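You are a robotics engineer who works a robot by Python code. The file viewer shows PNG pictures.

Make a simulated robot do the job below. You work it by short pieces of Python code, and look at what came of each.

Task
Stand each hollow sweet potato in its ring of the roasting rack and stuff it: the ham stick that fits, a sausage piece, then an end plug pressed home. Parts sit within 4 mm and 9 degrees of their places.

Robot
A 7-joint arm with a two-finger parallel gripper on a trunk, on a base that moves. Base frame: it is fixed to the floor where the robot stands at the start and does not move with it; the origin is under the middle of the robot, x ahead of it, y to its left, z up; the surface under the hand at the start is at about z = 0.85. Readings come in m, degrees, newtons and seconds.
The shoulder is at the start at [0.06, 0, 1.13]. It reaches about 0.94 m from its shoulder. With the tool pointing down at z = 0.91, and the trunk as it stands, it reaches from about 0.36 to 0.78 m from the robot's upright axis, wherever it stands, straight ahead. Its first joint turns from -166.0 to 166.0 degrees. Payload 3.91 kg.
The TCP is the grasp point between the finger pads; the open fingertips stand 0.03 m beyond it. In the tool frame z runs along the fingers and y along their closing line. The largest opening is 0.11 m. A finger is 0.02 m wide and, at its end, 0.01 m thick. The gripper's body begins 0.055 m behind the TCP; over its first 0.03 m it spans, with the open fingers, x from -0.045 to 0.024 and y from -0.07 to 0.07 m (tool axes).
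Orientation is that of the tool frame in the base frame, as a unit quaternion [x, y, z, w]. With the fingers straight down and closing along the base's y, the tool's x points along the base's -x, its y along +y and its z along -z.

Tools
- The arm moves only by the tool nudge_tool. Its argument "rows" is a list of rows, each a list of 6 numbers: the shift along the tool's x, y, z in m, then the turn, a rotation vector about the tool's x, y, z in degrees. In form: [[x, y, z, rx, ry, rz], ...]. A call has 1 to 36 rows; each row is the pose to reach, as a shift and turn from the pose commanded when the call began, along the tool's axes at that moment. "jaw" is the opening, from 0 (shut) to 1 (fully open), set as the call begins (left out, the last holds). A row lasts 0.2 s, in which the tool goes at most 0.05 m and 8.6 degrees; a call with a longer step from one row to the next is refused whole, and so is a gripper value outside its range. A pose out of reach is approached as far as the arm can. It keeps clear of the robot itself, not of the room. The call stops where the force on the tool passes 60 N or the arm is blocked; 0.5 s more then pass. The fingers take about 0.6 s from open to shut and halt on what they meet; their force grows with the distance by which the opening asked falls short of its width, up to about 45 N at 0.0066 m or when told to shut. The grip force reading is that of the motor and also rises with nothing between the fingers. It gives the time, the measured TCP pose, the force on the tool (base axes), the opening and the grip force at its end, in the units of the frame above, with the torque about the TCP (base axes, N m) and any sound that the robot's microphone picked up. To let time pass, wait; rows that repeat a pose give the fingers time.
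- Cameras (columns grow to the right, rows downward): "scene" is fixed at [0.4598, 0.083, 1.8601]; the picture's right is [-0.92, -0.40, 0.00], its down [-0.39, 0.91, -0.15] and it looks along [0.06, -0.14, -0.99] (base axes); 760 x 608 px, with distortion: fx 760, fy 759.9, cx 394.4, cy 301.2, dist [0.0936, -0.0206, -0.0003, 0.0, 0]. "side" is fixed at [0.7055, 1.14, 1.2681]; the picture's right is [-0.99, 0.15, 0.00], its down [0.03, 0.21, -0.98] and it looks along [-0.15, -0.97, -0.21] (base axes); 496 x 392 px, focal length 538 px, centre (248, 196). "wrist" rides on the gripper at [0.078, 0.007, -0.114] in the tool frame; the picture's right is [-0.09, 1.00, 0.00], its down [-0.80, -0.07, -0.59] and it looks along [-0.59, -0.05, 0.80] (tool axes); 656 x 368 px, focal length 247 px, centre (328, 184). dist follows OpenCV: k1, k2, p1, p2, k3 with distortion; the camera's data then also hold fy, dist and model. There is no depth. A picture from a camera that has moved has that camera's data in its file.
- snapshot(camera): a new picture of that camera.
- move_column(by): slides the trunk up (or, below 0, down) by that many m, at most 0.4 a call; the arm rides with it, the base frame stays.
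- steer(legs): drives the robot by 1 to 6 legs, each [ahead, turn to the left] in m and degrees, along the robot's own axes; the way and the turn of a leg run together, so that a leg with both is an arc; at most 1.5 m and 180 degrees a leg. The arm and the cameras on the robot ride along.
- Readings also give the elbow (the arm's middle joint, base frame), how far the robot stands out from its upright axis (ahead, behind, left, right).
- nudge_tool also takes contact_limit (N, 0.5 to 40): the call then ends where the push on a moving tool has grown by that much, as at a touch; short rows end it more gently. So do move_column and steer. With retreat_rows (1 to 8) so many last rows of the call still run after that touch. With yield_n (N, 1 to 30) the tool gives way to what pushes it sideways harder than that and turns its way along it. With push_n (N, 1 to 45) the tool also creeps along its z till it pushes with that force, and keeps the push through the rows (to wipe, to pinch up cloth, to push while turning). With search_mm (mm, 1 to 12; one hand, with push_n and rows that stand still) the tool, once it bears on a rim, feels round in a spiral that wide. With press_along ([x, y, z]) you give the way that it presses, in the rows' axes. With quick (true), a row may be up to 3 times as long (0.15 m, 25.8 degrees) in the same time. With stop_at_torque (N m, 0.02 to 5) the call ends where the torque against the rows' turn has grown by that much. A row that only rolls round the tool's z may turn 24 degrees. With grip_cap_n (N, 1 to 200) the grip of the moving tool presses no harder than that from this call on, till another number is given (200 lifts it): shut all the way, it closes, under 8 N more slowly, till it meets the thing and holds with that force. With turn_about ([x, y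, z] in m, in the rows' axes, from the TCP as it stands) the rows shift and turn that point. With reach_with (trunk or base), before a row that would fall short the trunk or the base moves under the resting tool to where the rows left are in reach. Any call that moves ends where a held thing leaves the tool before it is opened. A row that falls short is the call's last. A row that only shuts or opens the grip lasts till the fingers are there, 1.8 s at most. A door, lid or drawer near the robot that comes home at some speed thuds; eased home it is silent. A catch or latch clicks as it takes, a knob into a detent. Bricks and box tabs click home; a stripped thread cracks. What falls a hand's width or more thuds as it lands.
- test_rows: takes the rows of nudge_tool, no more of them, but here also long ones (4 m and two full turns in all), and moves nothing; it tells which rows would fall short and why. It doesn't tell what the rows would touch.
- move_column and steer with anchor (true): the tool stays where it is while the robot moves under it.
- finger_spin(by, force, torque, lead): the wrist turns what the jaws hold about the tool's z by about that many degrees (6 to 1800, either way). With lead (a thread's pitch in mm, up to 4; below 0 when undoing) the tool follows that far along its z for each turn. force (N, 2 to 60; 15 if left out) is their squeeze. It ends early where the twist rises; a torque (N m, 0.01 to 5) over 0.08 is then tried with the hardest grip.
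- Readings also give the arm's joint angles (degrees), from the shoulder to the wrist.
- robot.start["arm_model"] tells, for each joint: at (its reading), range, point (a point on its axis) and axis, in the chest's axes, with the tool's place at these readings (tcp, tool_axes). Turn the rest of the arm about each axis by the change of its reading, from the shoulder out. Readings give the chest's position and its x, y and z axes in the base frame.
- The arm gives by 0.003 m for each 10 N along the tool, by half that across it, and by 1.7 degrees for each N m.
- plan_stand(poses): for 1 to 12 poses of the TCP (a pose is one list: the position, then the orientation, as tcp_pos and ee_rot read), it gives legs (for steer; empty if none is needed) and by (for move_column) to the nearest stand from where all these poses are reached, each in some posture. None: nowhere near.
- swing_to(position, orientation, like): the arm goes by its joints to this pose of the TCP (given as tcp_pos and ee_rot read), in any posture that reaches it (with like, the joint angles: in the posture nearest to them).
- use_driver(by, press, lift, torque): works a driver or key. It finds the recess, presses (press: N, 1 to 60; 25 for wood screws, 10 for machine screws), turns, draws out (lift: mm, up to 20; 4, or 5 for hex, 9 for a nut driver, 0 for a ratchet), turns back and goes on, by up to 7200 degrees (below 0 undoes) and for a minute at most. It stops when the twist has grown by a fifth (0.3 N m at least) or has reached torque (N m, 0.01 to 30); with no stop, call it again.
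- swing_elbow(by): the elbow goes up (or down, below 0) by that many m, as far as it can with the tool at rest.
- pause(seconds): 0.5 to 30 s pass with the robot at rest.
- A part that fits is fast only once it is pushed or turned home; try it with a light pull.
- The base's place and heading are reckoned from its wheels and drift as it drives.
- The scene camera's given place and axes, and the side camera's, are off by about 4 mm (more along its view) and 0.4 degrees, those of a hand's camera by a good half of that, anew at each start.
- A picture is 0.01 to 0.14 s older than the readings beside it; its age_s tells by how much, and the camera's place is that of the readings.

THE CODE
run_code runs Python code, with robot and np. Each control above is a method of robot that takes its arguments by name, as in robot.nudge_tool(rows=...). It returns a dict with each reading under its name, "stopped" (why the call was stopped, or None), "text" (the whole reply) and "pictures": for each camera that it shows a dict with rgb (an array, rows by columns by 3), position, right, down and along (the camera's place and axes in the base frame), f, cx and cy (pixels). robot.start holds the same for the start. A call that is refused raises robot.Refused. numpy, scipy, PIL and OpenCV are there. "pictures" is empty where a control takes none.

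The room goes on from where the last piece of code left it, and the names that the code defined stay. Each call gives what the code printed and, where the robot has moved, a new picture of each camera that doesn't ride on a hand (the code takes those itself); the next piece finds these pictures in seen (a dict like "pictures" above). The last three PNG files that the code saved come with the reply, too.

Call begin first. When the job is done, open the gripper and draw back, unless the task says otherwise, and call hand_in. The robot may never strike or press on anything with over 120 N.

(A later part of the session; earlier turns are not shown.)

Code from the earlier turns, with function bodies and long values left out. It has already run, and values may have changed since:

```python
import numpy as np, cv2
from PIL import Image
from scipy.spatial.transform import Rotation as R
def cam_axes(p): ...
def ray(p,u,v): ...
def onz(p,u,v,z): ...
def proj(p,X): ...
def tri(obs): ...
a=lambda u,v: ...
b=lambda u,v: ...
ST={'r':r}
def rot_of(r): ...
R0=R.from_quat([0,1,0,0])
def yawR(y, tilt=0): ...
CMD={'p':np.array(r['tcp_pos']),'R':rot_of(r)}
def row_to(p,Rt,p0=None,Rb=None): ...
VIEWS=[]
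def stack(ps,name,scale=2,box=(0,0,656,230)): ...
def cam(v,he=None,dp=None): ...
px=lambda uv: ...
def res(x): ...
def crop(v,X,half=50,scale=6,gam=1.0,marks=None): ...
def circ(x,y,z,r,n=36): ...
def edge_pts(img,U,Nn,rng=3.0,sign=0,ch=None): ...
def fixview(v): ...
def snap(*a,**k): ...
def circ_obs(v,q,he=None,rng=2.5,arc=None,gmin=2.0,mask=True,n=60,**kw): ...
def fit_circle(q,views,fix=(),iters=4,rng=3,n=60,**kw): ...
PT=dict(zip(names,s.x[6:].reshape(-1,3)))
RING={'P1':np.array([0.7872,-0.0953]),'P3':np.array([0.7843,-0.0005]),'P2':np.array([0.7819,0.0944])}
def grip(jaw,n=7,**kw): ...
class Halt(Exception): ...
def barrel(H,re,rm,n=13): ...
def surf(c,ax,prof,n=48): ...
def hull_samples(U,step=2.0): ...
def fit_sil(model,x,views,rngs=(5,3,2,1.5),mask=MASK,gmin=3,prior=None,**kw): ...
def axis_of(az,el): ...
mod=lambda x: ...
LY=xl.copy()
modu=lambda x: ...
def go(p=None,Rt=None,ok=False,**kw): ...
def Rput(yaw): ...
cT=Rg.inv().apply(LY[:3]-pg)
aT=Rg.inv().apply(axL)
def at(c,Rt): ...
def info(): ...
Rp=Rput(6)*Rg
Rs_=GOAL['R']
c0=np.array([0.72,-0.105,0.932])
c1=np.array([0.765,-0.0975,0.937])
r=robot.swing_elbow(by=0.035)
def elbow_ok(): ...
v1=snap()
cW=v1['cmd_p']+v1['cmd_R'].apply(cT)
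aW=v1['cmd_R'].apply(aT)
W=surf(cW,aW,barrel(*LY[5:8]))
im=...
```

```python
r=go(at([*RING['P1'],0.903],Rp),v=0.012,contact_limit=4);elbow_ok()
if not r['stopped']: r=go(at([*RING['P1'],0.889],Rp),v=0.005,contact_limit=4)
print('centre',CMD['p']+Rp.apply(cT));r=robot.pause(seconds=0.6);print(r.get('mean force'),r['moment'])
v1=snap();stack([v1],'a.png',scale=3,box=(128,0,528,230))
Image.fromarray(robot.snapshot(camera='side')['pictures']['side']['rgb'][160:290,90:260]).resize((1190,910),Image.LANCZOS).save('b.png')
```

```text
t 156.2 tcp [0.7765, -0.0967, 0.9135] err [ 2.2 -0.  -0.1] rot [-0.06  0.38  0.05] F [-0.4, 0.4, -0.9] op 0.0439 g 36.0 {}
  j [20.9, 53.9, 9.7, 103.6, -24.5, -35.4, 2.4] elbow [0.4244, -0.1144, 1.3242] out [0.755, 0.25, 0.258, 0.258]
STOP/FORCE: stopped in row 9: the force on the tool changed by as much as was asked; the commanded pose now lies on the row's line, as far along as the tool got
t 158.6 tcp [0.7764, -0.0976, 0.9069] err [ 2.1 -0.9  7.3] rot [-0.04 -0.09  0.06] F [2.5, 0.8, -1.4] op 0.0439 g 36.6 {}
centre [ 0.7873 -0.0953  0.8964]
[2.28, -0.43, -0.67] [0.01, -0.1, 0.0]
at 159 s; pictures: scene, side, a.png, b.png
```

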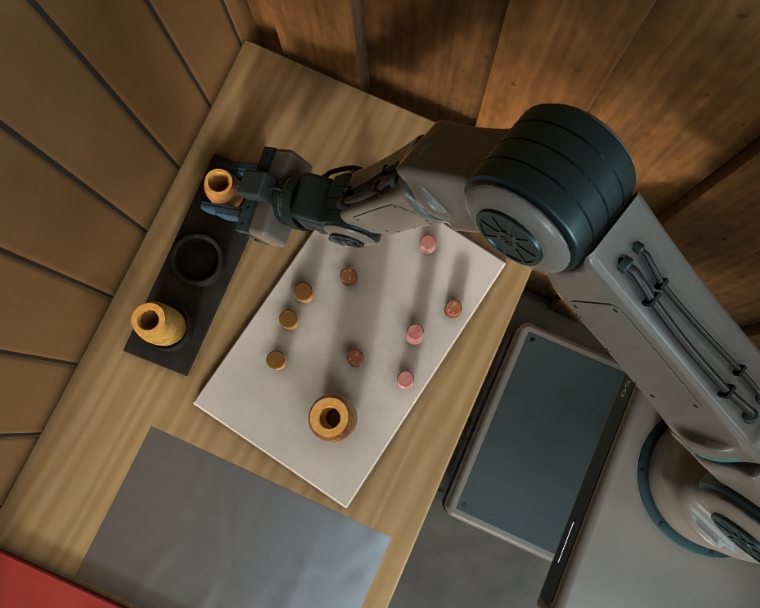

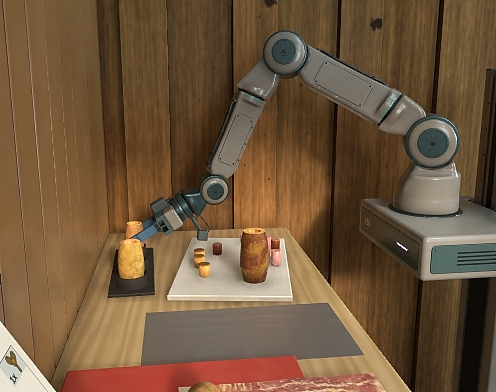

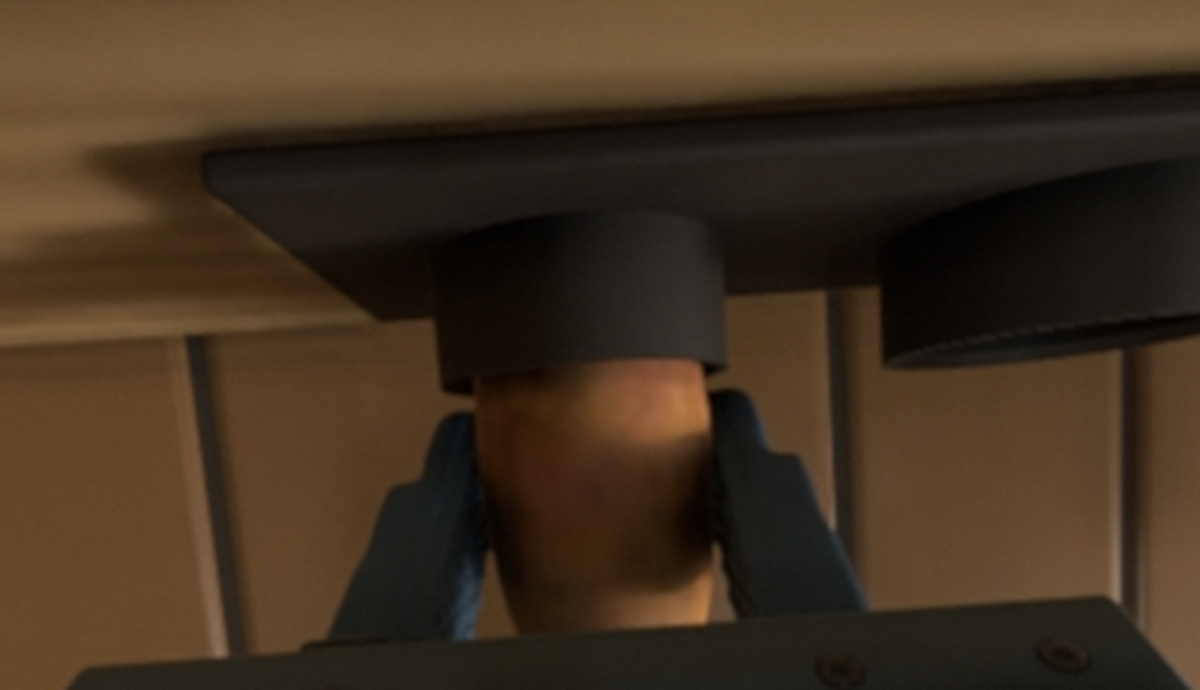

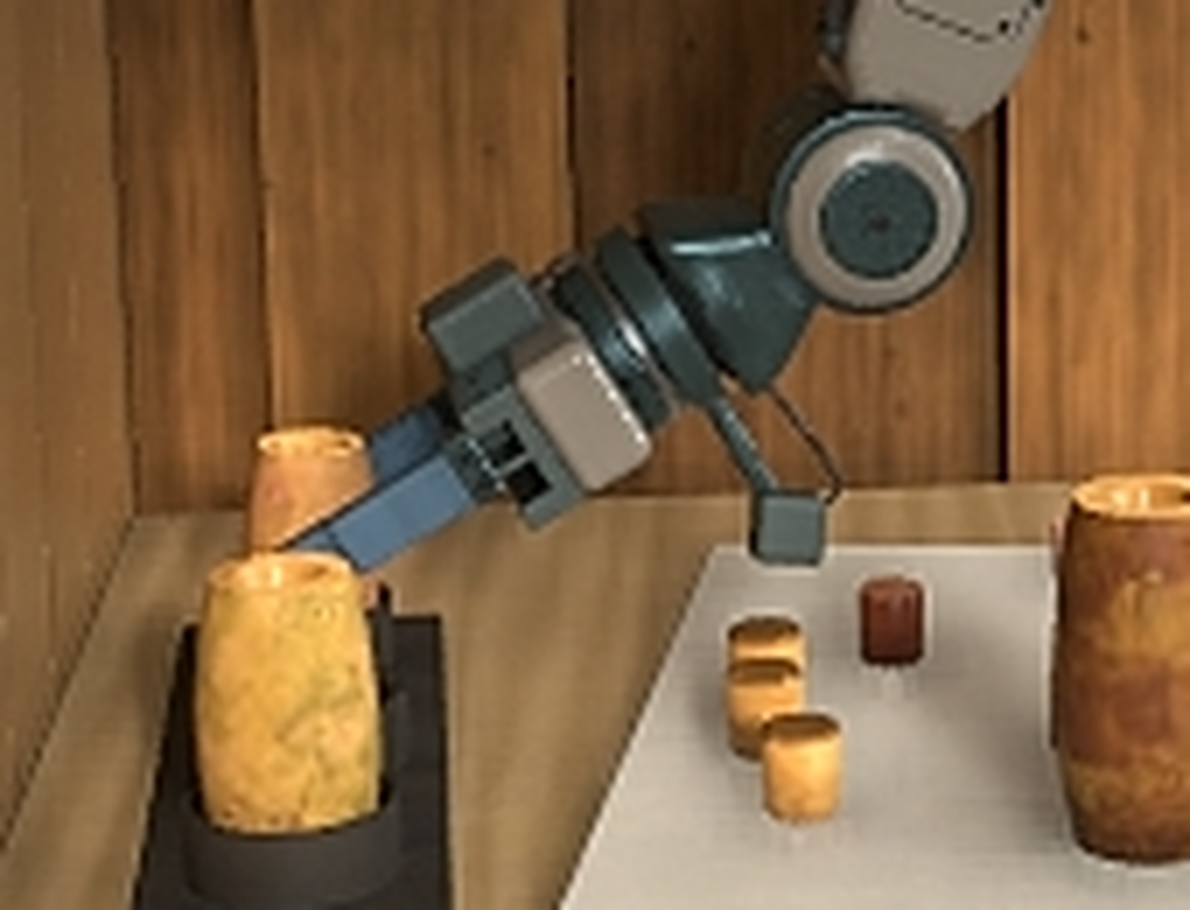

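```python
grip(0.6,5);v1=snap()
zp=Rp.apply([0,0,1])
go(CMD['p']+[0,0,0.012],v=0.03)
go(CMD['p']-0.06*zp,v=0.05);v2=snap();elbow_ok()
go(CMD['p']+[0,0.0,0.06],v=0.06);elbow_ok()
Rq=R.from_euler('z',-16,degrees=True)*Rp
go([0.71,-0.09,1.02],Rq,w=12);elbow_ok()
Re=yawR(-9)
for t in (0.25,0.5,0.75,1):
    go([0.71,-0.09,1.02],Rq*R.from_rotvec(t*(Rq.inv()*Re).as_rotvec()),w=15);elbow_ok()
go([0.785,-0.095,0.99],R0,hold=2);elbow_ok();v3=snap()
stack([v1,v2,v3],'a.png',scale=3,box=(128,30,528,230))
print(fit_circle([*RING['P1'],0.933,0.0173],[v3],fix=(3,),gmin=5))
```

```text
grip None op 0.0659 g 0.1 F [0.44, -0.23, 0.12] []
t 161.4 tcp [0.7741, -0.0957, 0.9189] err [-0.3  1.  -0. ] rot [-0.31  0.21  0.04] F [-0.5, -0.1, 0.2] op 0.0659 g 0.0 {}
t 163.3 tcp [0.7241, -0.1029, 0.9495] err [ 1.3 -0.9  0.4] rot [-0.31  0.21  0.04] F [0.1, 0.6, -0.4] op 0.0659 g 0.1 {}
  j [23.4, 45.7, 9.6, 115.1, -25.2, -38.9, 2.0] elbow [0.39, -0.113, 1.366] out [0.704, 0.25, 0.258, 0.258]
t 165.3 tcp [0.7229, -0.1014, 1.0105] err [-0.1  0.7  1.3] rot [-0.15  0.22 -0.  ] F [0.0, 0.2, -0.1] op 0.0659 g 0.1 {}
  j [25.2, 37.8, 12.0, 116.4, -27.9, -32.5, 6.1] elbow [0.3537, -0.1021, 1.4062] out [0.704, 0.25, 0.258, 0.258]
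t 167.3 tcp [0.7106, -0.0891, 1.0197] err [ 0.6  0.9 -0.3] rot [0.02 0.16 0.08] F [0.5, 0.2, -0.1] op 0.0659 g 0.1 {}
  j [9.5, 33.8, 1.8, 121.0, 3.7, -34.4, -2.9] elbow [0.3563, -0.0374, 1.4228] out [0.694, 0.25, 0.258, 0.258]
t 169.2 tcp [0.7101, -0.0896, 1.0202] err [0.1 0.4 0.2] rot [-0.25  0.15 -0.19] F [0.2, -0.5, 0.0] op 0.0659 g 0.1 {}
  j [7.2, 31.4, -1.0, 114.3, 6.3, -10.4, -4.8] elbow [0.343, -0.0324, 1.4358] out [0.69, 0.25, 0.258, 0.258]
t 171.1 tcp [0.7101, -0.0896, 1.0198] err [ 0.1  0.4 -0.2] rot [-0.13 -0.25  0.17] F [-0.3, 0.4, -0.6] op 0.0659 g 0.0 {}
  j [5.2, 32.4, -4.1, 105.2, 6.1, 12.4, -4.4] elbow [0.3473, -0.0242, 1.4313] out [0.685, 0.25, 0.258, 0.258]
t 173.0 tcp [0.7106, -0.0896, 1.02] err [0.6 0.4 0. ] rot [ 0.04 -0.06 -0.02] F [0.5, 0.0, 0.8] op 0.0659 g 0.0 {}
  j [4.7, 36.6, -5.4, 93.1, 5.2, 35.6, -3.1] elbow [0.3699, -0.0215, 1.4129] out [0.687, 0.25, 0.258, 0.258]
t 175.0 tcp [0.71, -0.0896, 1.0198] err [ 0.   0.4 -0.2] rot [-0.32  0.26  0.17] F [0.4, 0.2, 0.9] op 0.0659 g 0.0 {}
  j [5.0, 43.3, -5.6, 79.3, 4.3, 57.8, -2.6] elbow [0.4012, -0.0304, 1.383] out [0.707, 0.25, 0.258, 0.258]
t 176.6 tcp [0.7845, -0.0958, 0.9907] err [-0.5 -0.8  0.7] rot [ 0.11 -0.11  0.23] F [0.2, 0.4, -0.8] op 0.0659 g 0.0 {}
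  j [6.8, 57.7, -3.1, 56.1, 3.0, 66.2, -9.8] elbow [0.4547, -0.0388, 1.3028] out [0.776, 0.25, 0.258, 0.258]
(array([ 0.7887, -0.0941,  0.9313,  0.0173]), 0.12, 49)
at 177 s; pictures: scene, side, a.png
```

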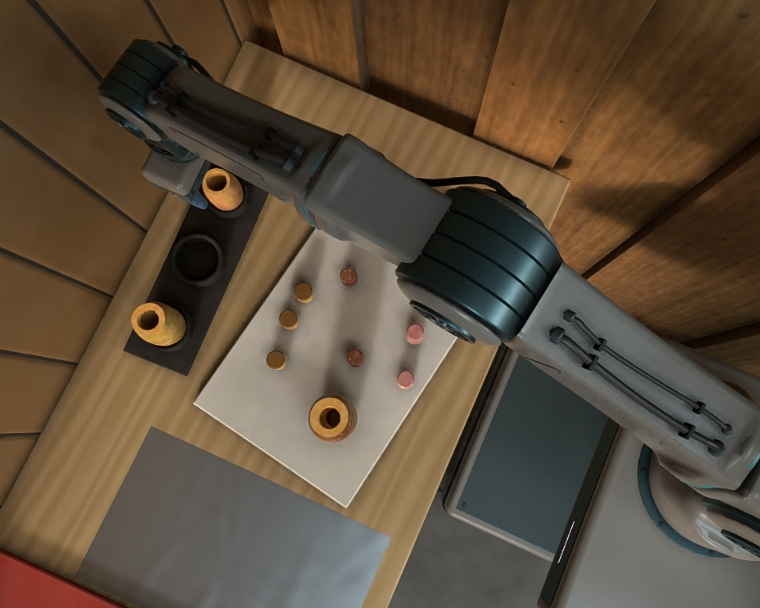

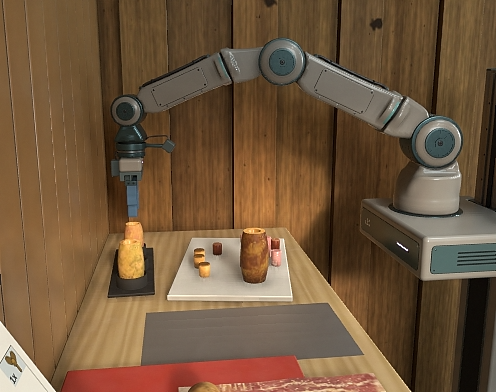

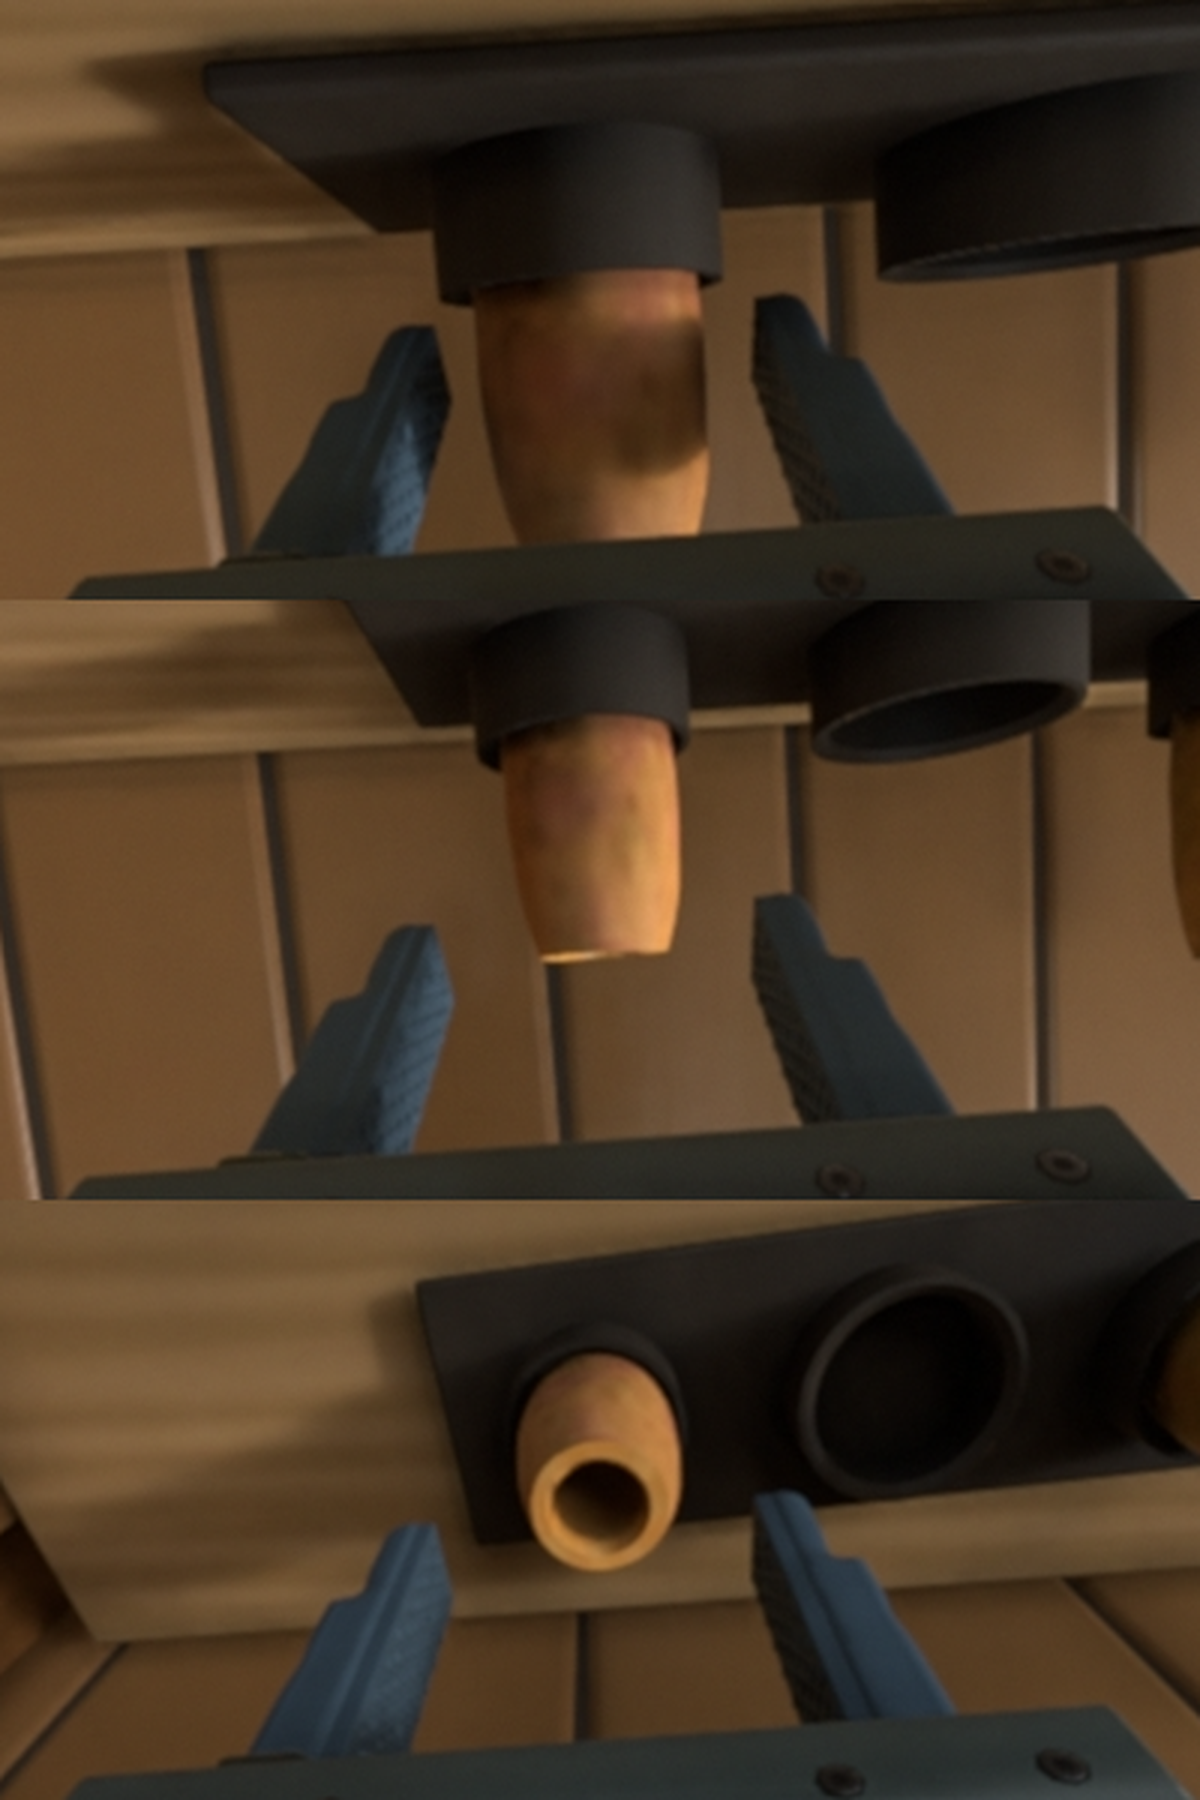

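```python
go([0.70,-0.02,1.04],jaw=0.72)
p3=np.array([0.5346,0.1128])
go([*p3,1.04]);go([*p3,1.005],hold=2);v0=snap()
q=fit_circle([*p3,0.964,0.0225],[v0],fix=(2,),gmin=5);print(q)
p3=0.5*(p3+q[0][:2])
go([*p3,0.922],v=0.06);v1=snap()
grip(0,8,grip_cap_n=38);v2=snap()
go([*p3,0.928],v=0.02,hold=5);v3=snap();print(ST['r'].get('mean force'))
stack([v1,v2,v3],'a.png',scale=2,box=(128,50,528,230))
```

```text
t 178.7 tcp [0.7001, -0.0203, 1.0391] err [ 0.1 -0.3 -0.9] rot [-0.11  0.11  0.11] F [-0.2, -0.4, -0.7] op 0.0799 g 0.1 {}
t 181.3 tcp [0.5341, 0.1127, 1.0391] err [-0.5 -0.1 -0.9] rot [-0.11  0.11  0.11] F [0.6, -0.2, -0.6] op 0.0799 g 0.1 {}
t 182.2 tcp [0.5356, 0.1133, 1.0051] err [1.  0.5 0.1] rot [0.   0.11 0.11] F [-0.2, -0.2, 0.2] op 0.0799 g 0.2 {}
(array([0.5364, 0.1129, 0.964 , 0.0223]), 0.23, 58)
t 184.4 tcp [0.5346, 0.1121, 0.9222] err [-0.9 -0.7  0.2] rot [0.   0.11 0.11] F [-0.8, -0.7, 0.3] op 0.0799 g 0.0 {}
grip None op 0.0552 g 36.5 F [-0.08, -0.02, 0.39] []
t 188.5 tcp [0.5361, 0.1137, 0.9278] err [ 0.6  0.9 -0.2] rot [-0.11  0.11  0.11] F [-0.7, 0.2, -1.6] op 0.0552 g 36.6 {}
[-0.24, -0.12, -1.85]
at 189 s; pictures: scene, side, a.png
```

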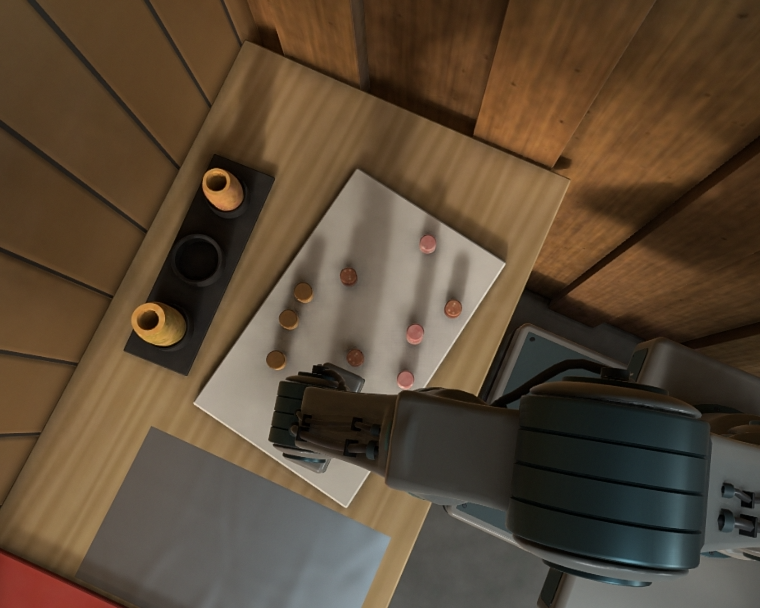

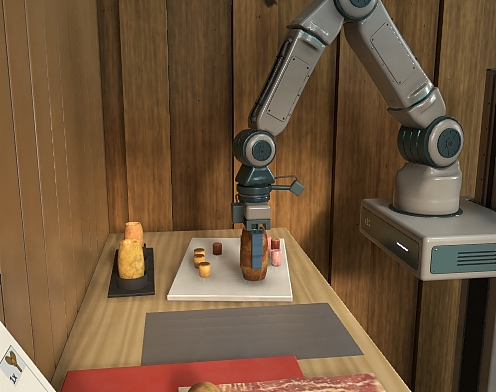

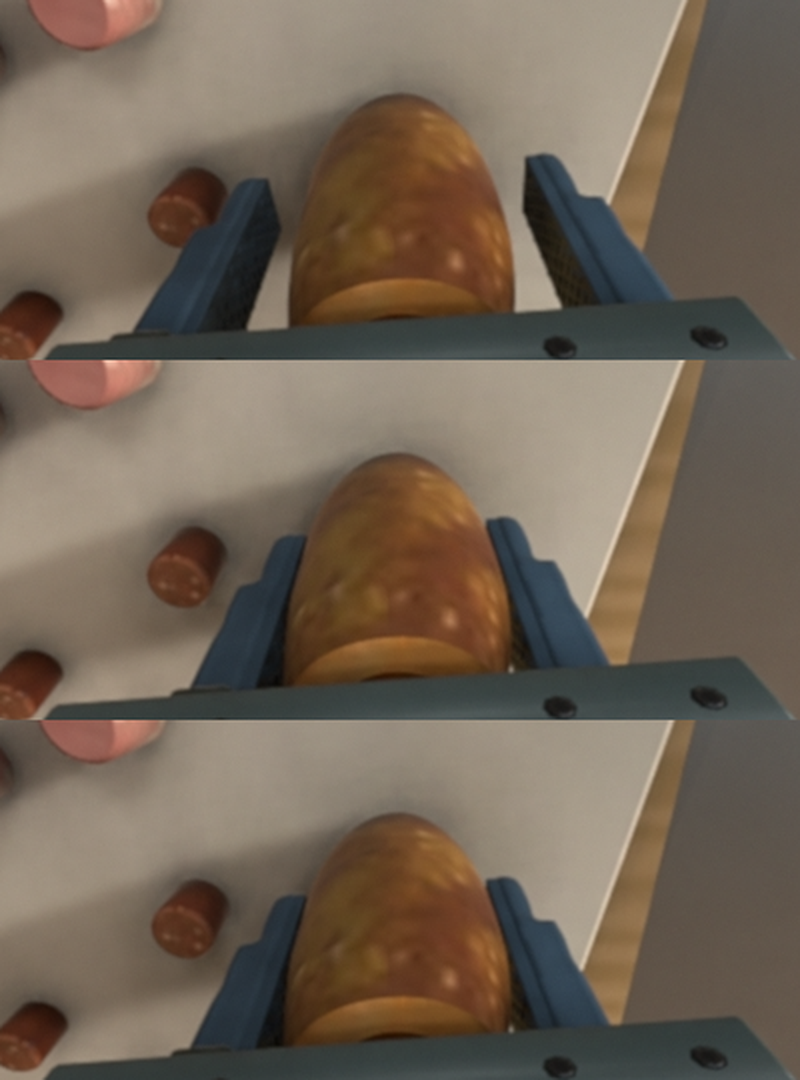

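```python
go([*p3,0.955],v=0.05)
for P in ([0.60,0.135],[0.685,0.125],[0.712,0.02]):
    go([*P,0.955],v=0.06)
tp=RING['P3']+[0.0003,-0.0002]
go([*tp,0.956],v=0.05,hold=2);go([*tp,0.947],v=0.03,hold=2,contact_limit=4);v1=snap()
r=go([*tp,0.926],v=0.015,contact_limit=4)
if not r['stopped']: r=go([*tp,0.910],v=0.006,contact_limit=4)
r=robot.pause(seconds=0.6);print(r.get('mean force'),CMD['p']);v2=snap()
stack([v1,v2],'a.png',scale=2,box=(128,30,528,230))
```

```text
t 189.6 tcp [0.5362, 0.1131, 0.9559] err [0.7 0.3 0.9] rot [-0.11  0.11  0.11] F [-0.4, -0.1, -1.7] op 0.0552 g 36.7 {}
t 191.6 tcp [0.6005, 0.1354, 0.9541] err [ 0.5  0.4 -0.9] rot [-0.11  0.11  0.11] F [-0.4, 0.0, -0.7] op 0.0552 g 36.6 {}
t 194.0 tcp [0.685, 0.1249, 0.9547] err [ 0.  -0.1 -0.3] rot [-0.11  0.11  0.11] F [1.0, 0.7, -1.9] op 0.0552 g 37.6 {}
t 196.7 tcp [0.7126, 0.0191, 0.9543] err [ 0.6 -0.9 -0.7] rot [0.   0.11 0.11] F [-0.4, 0.7, -2.3] op 0.0552 g 36.5 {}
t 199.1 tcp [0.7839, 0.0, 0.9558] err [-0.7  0.7 -0.2] rot [-0.11  0.23  0.11] F [-0.1, 0.5, -1.6] op 0.0552 g 36.3 {}
t 200.1 tcp [0.7844, -0.002, 0.9475] err [-0.2 -1.3  0.5] rot [0.   0.11 0.11] F [-0.1, 0.3, -1.8] op 0.0552 g 36.9 {}
t 202.1 tcp [0.785, -0.0002, 0.9255] err [ 0.4  0.5 -0.5] rot [0.   0.11 0.11] F [-0.6, -0.1, -2.2] op 0.0552 g 36.8 {}
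STOP/FORCE: stopped in row 10: the force on the tool changed by as much as was asked; the commanded pose now lies on the row's line, as far along as the tool got
t 204.6 tcp [0.7857, -0.0012, 0.9184] err [ 1.1 -0.5  8.4] rot [0.   0.11 0.11] F [0.0, 0.1, -1.3] op 0.0552 g 36.7 {}
[-0.1, 0.47, -1.99] [ 0.7846 -0.0007  0.9184]
at 205 s; pictures: scene, side, a.png
```

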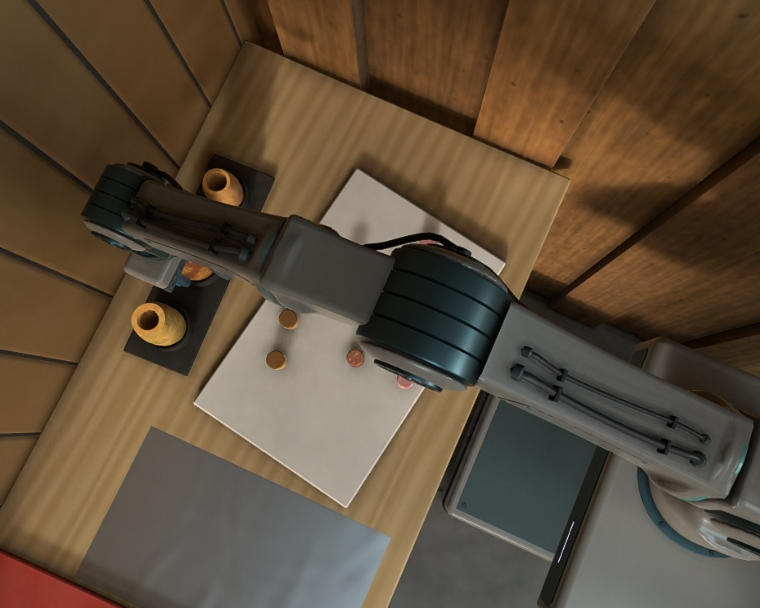

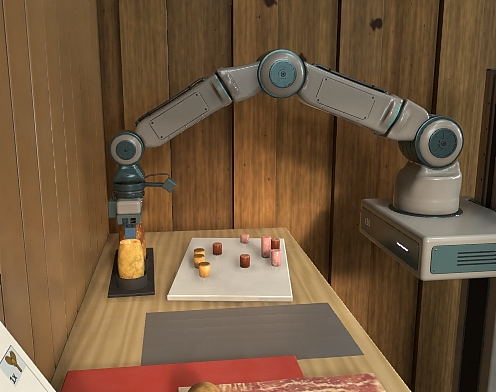

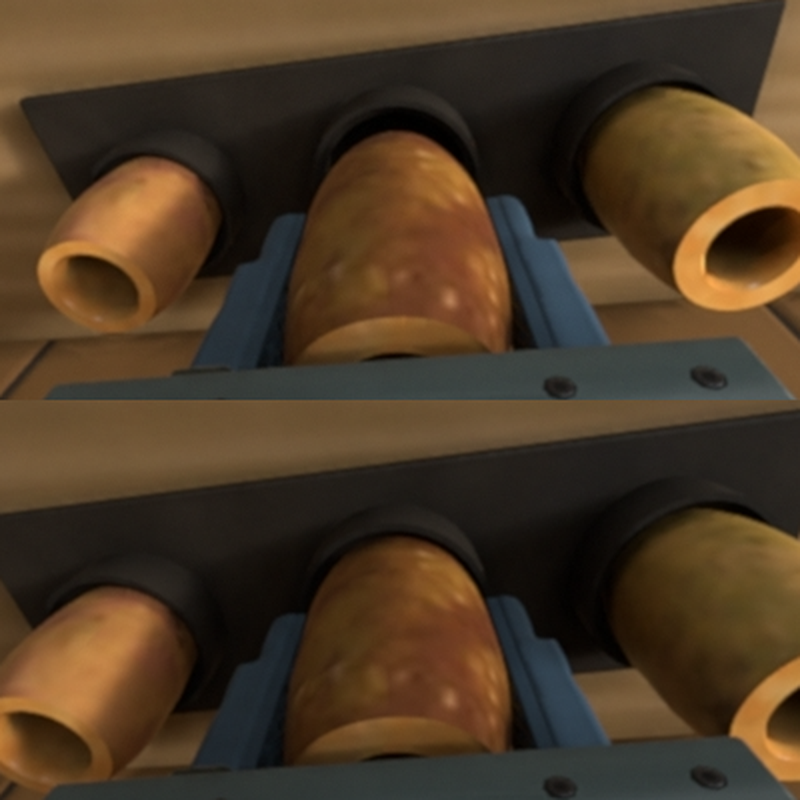

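```python
grip(0.66,5);go([*tp,1.01],v=0.06);grip(1,3)
j0=len(VIEWS)
for P in ([0.785,0,1.01],[0.785,0.094,1.01],[0.785,-0.095,1.01],[0.74,-0.05,1.02],[0.74,0.05,1.02]):
    go(P,hold=2);snap()
MV=VIEWS[j0:]
MOUTH={}
for n,z,r0 in (('P1',0.9335,0.0173),('P2',0.947,0.0197),('P3',0.960,0.0224)):
    qo=fit_circle([*RING[n],z,r0],MV,gmin=5,rng=3);qi=fit_circle([*qo[0][:3],0.012],MV,sign=1,gmin=6);print(n,qo,qi);MOUTH[n]=qo[0]
j1=len(VIEWS)
for P in ([0.65,0.03,0.96],[0.60,-0.04,0.96],[0.54,0.0,0.96],[0.49,-0.01,0.965],[0.50,-0.10,0.96]):
    if P[0]==0.65: go([0.66,0.03,1.02])
    go(P,hold=2);snap()
SV=VIEWS[j1:]
stack(MV[:3],'a.png');stack(SV,'b.png')
```

```text
grip None op 0.0721 g 0.0 F [0.17, 0.1, -0.41] []
t 209.0 tcp [0.7842, -0.0007, 1.0093] err [-0.4  0.  -0.7] rot [-0.11  0.11  0.11] F [-0.1, -0.1, 0.0] op 0.0721 g 0.0 {}
grip None op 0.1099 g 0.1 F [-0.02, -0.05, 0.05] []
t 210.7 tcp [0.7851, 0.0001, 1.0091] err [ 0.1  0.1 -0.9] rot [-0.11  0.11  0.11] F [0.5, 0.7, 0.6] op 0.1099 g 0.0 {}
t 212.4 tcp [0.7841, 0.0949, 1.0097] err [-0.9  0.9 -0.3] rot [-0.11  0.11  0.11] F [-1.3, 0.2, -0.5] op 0.1099 g 0.0 {}
t 214.9 tcp [0.7858, -0.095, 1.0107] err [0.8 0.  0.7] rot [0.   0.11 0.11] F [-0.6, 0.1, 0.0] op 0.1099 g 0.0 {}
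t 216.0 tcp [0.7397, -0.0507, 1.0203] err [-0.3 -0.7  0.3] rot [-0.11  0.11  0.11] F [0.2, -0.2, 0.5] op 0.1099 g 0.1 {}
t 217.9 tcp [0.7403, 0.0502, 1.0208] err [0.3 0.2 0.8] rot [-0.11  0.23  0.11] F [-0.7, 0.8, 0.6] op 0.1099 g 0.0 {}
P1 (array([ 0.7875, -0.0953,  0.9327,  0.0172]), 0.23, 204) (array([ 0.7869, -0.0951,  0.9333,  0.0123]), 0.33, 189)
P2 (array([0.7828, 0.0935, 0.9452, 0.0199]), 0.33, 242) (array([0.7825, 0.0945, 0.9454, 0.0123]), 0.36, 254)
P3 (array([ 0.7855, -0.001 ,  0.9603,  0.0225]), 0.35, 245) (array([ 0.785 , -0.0002,  0.9601,  0.0122]), 0.39, 234)
t 219.7 tcp [0.6593, 0.0292, 1.0206] err [-0.7 -0.8  0.6] rot [-0.11  0.11  0.11] F [-0.3, 0.8, 0.0] op 0.1099 g 0.0 {}
t 220.9 tcp [0.6506, 0.0298, 0.9611] err [ 0.6 -0.2  1.1] rot [-0.11  0.11  0.11] F [1.3, -0.5, -1.0] op 0.1099 g 0.1 {}
t 222.6 tcp [0.6, -0.0391, 0.9606] err [0.  0.9 0.6] rot [-0.11  0.11  0.11] F [-0.7, -0.1, 0.1] op 0.1099 g 0.0 {}
t 224.3 tcp [0.5395, 0.0, 0.9598] err [-0.5  0.  -0.2] rot [-0.11  0.11  0.11] F [-0.3, -0.1, -0.7] op 0.1099 g 0.1 {}
t 225.4 tcp [0.4899, -0.0096, 0.9644] err [-0.1  0.4 -0.6] rot [-0.11  0.11  0.11] F [0.2, 0.5, 0.0] op 0.1099 g 0.1 {}
t 227.1 tcp [0.4999, -0.0999, 0.9602] err [-0.1  0.1  0.2] rot [0.   0.11 0.11] F [0.4, 0.4, 0.0] op 0.1099 g 0.0 {}
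at 227 s; pictures: scene, side, a.png
```

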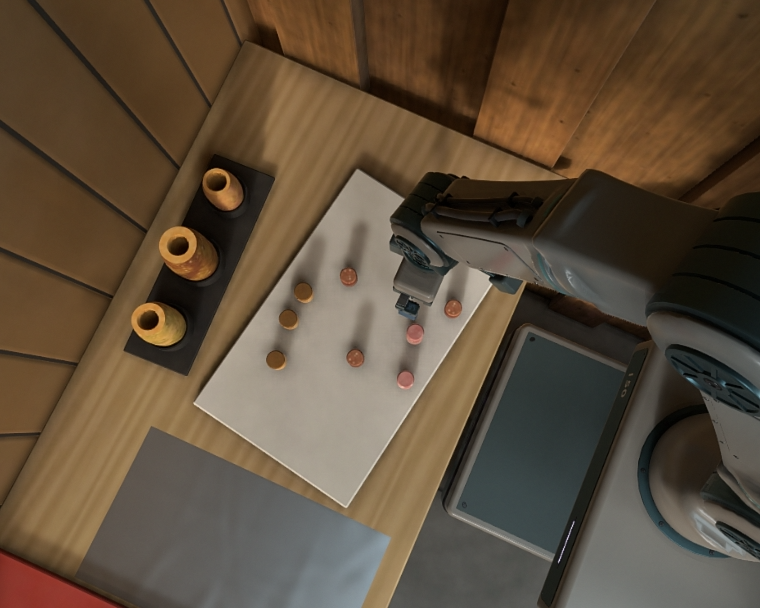

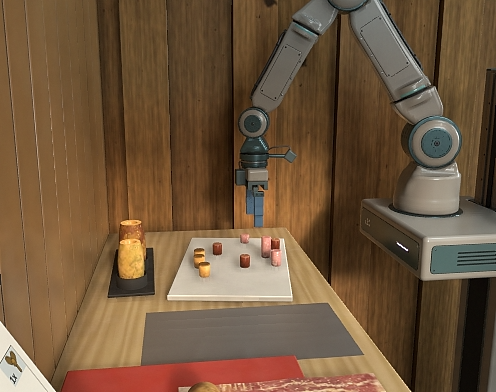

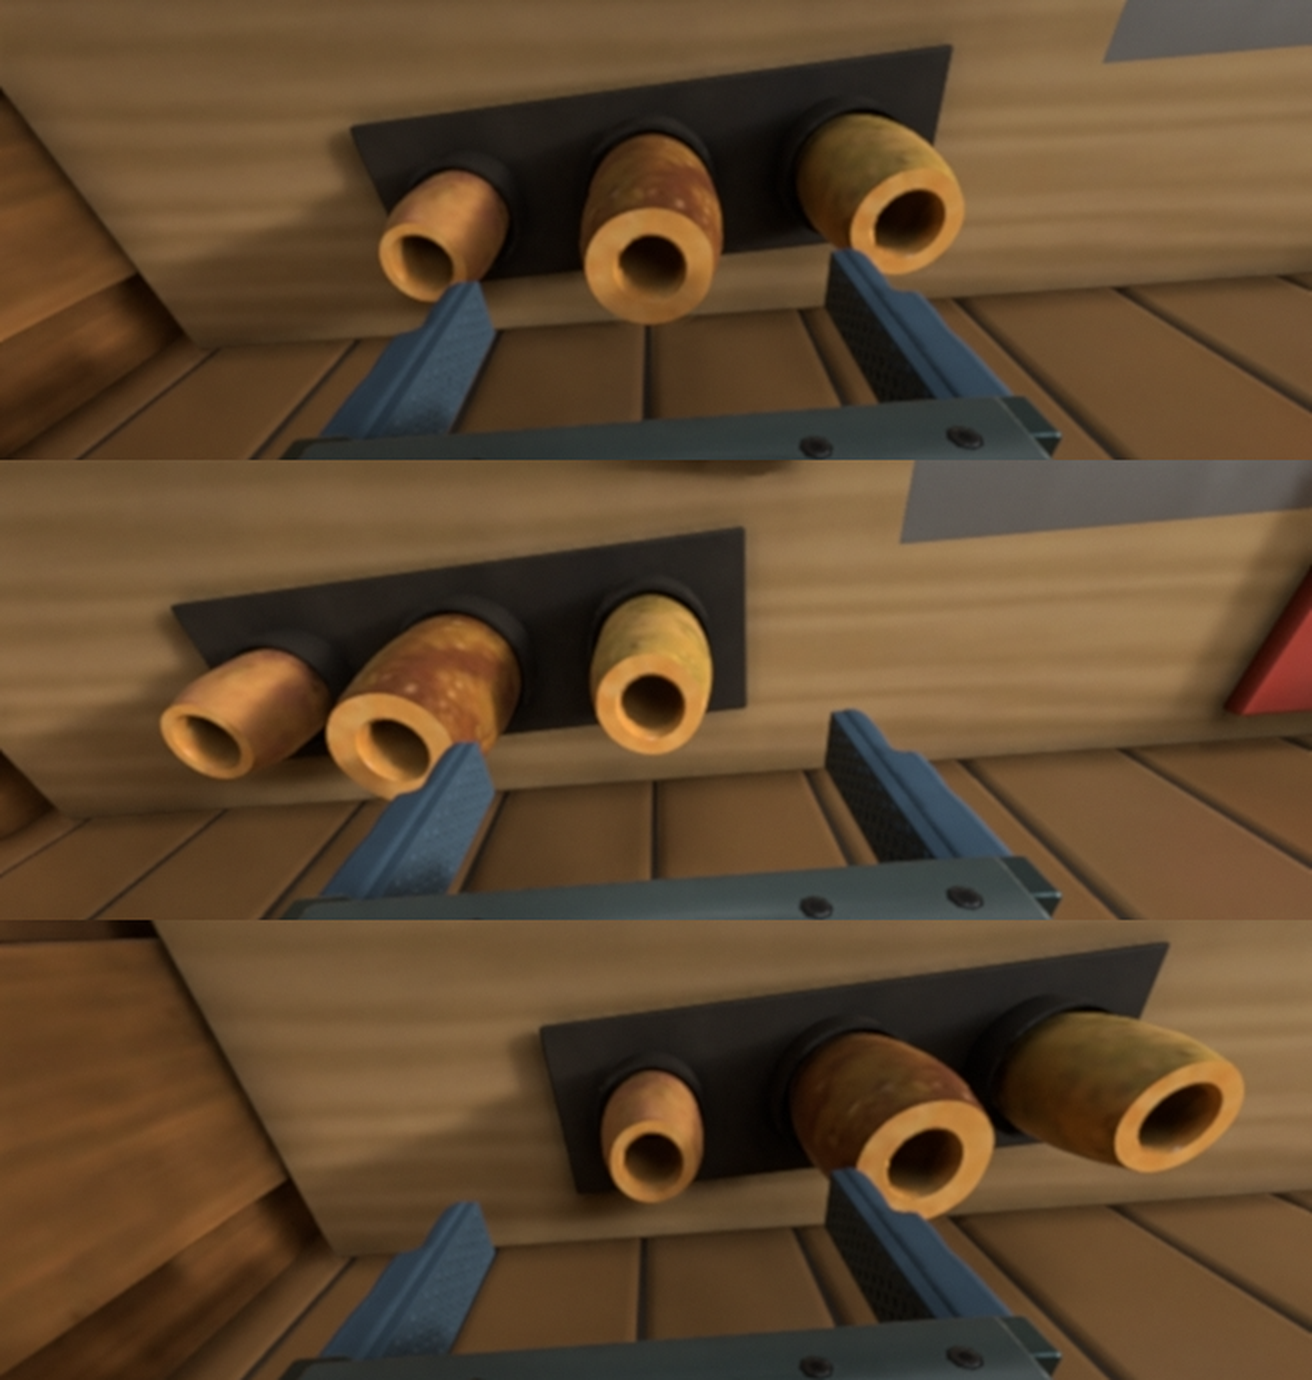

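```python
go([0.55,0.0,0.97]);go([0.55,0.125,0.93],jaw=0);go([0.55,0.125,0.90],v=0.05)
r=go([0.55,0.125,0.88],v=0.005,contact_limit=3);print(robot.pause(seconds=0.6).get('mean force'));ZT=r['tcp_pos'][2];print('TCP z at board touch',ZT)
go([0.55,0.125,0.96],v=0.08)
cyl=lambda x:surf([x[0],x[1],0],[0,0,1],[(0.8595,x[3]-0.001),(0.8605,x[3]),(x[2]-0.001,x[3]),(x[2],x[3]-0.001)])
ITEM={}
for n in ['hamA','hamB','hamC','sausA','sausB','sausC','plugA','plugB','plugC']:
    x,e_,k_=fit_sil(cyl,[*PT[n],0.0105 if n[0]!='p' else 0.0115],SV+[VIEWS[k] for k in (8,9,10,11)],rngs=(2.5,2,1.5),gmin=5);ITEM[n]=x;print(n,x,'h',round((x[2]-0.8595)*1000,1),e_,k_)
ims=[np.hstack([crop(SV[k],ITEM[n][:3]-[0,0,0.012],half=36,scale=6,gam=0.8) for k,n in row]) for row in (((0,'plugB'),(1,'plugC'),(2,'sausB')),((4,'hamA'),(4,'hamB'),(3,'hamC')))]
Image.fromarray(np.vstack(ims)).save('a.png')
Image.fromarray(robot.snapshot(camera='side')['pictures']['side']['rgb'][225:290,185:295]).resize((1320,780),Image.LANCZOS).save('b.png')
```

```text
t 228.9 tcp [0.5502, -0.0003, 0.9704] err [ 0.2 -0.3  0.4] rot [-0.11  0.11  0.11] F [0.0, 0.5, -0.5] op 0.1099 g 0.0 {}
t 231.2 tcp [0.551, 0.1254, 0.9294] err [ 1.   0.4 -0.6] rot [0.   0.23 0.  ] F [0.3, -0.9, 0.1] op 0.0218 g 0.0 {}
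t 232.4 tcp [0.5493, 0.1246, 0.8993] err [-0.7 -0.4 -0.7] rot [-0.11  0.23  0.  ] F [0.1, -0.4, -0.2] op 0.0 g 8.3 {}
STOP/FORCE: stopped in row 11: the force on the tool changed by as much as was asked; the commanded pose now lies on the row's line, as far along as the tool got
t 235.1 tcp [0.5496, 0.1242, 0.8925] err [-0.4 -0.8 12.5] rot [-0.11  0.11  0.  ] F [0.2, -0.2, 0.7] op 0.0 g 8.2 {}
[-0.03, -0.45, 0.41]
TCP z at board touch 0.8925
t 237.6 tcp [0.5503, 0.1246, 0.9595] err [ 0.3 -0.4 -0.5] rot [-0.11  0.23  0.  ] F [-0.2, -1.0, -0.9] op 0.0 g 8.8 {}
hamA [ 0.5168 -0.141   0.8821  0.01  ] h 22.6 0.41 172
hamB [ 0.4849 -0.0239  0.9064  0.011 ] h 46.9 0.4 310
hamC [0.4728 0.033  0.8943 0.0103] h 34.8 0.29 279
sausA [ 0.5944 -0.0593  0.8873  0.0101] h 27.8 0.38 252
sausB [0.5427 0.0338 0.885  0.0107] h 25.5 0.37 259
sausC [ 0.453  -0.0754  0.8855  0.0107] h 26.0 0.4 215
plugA [ 0.6393 -0.017   0.8883  0.0109] h 28.8 0.43 216
plugB [0.6421 0.0228 0.8877 0.0108] h 28.2 0.39 214
plugC [0.6341 0.0767 0.8886 0.0107] h 29.1 0.35 223
at 238 s; pictures: scene, side, a.png, b.png
```

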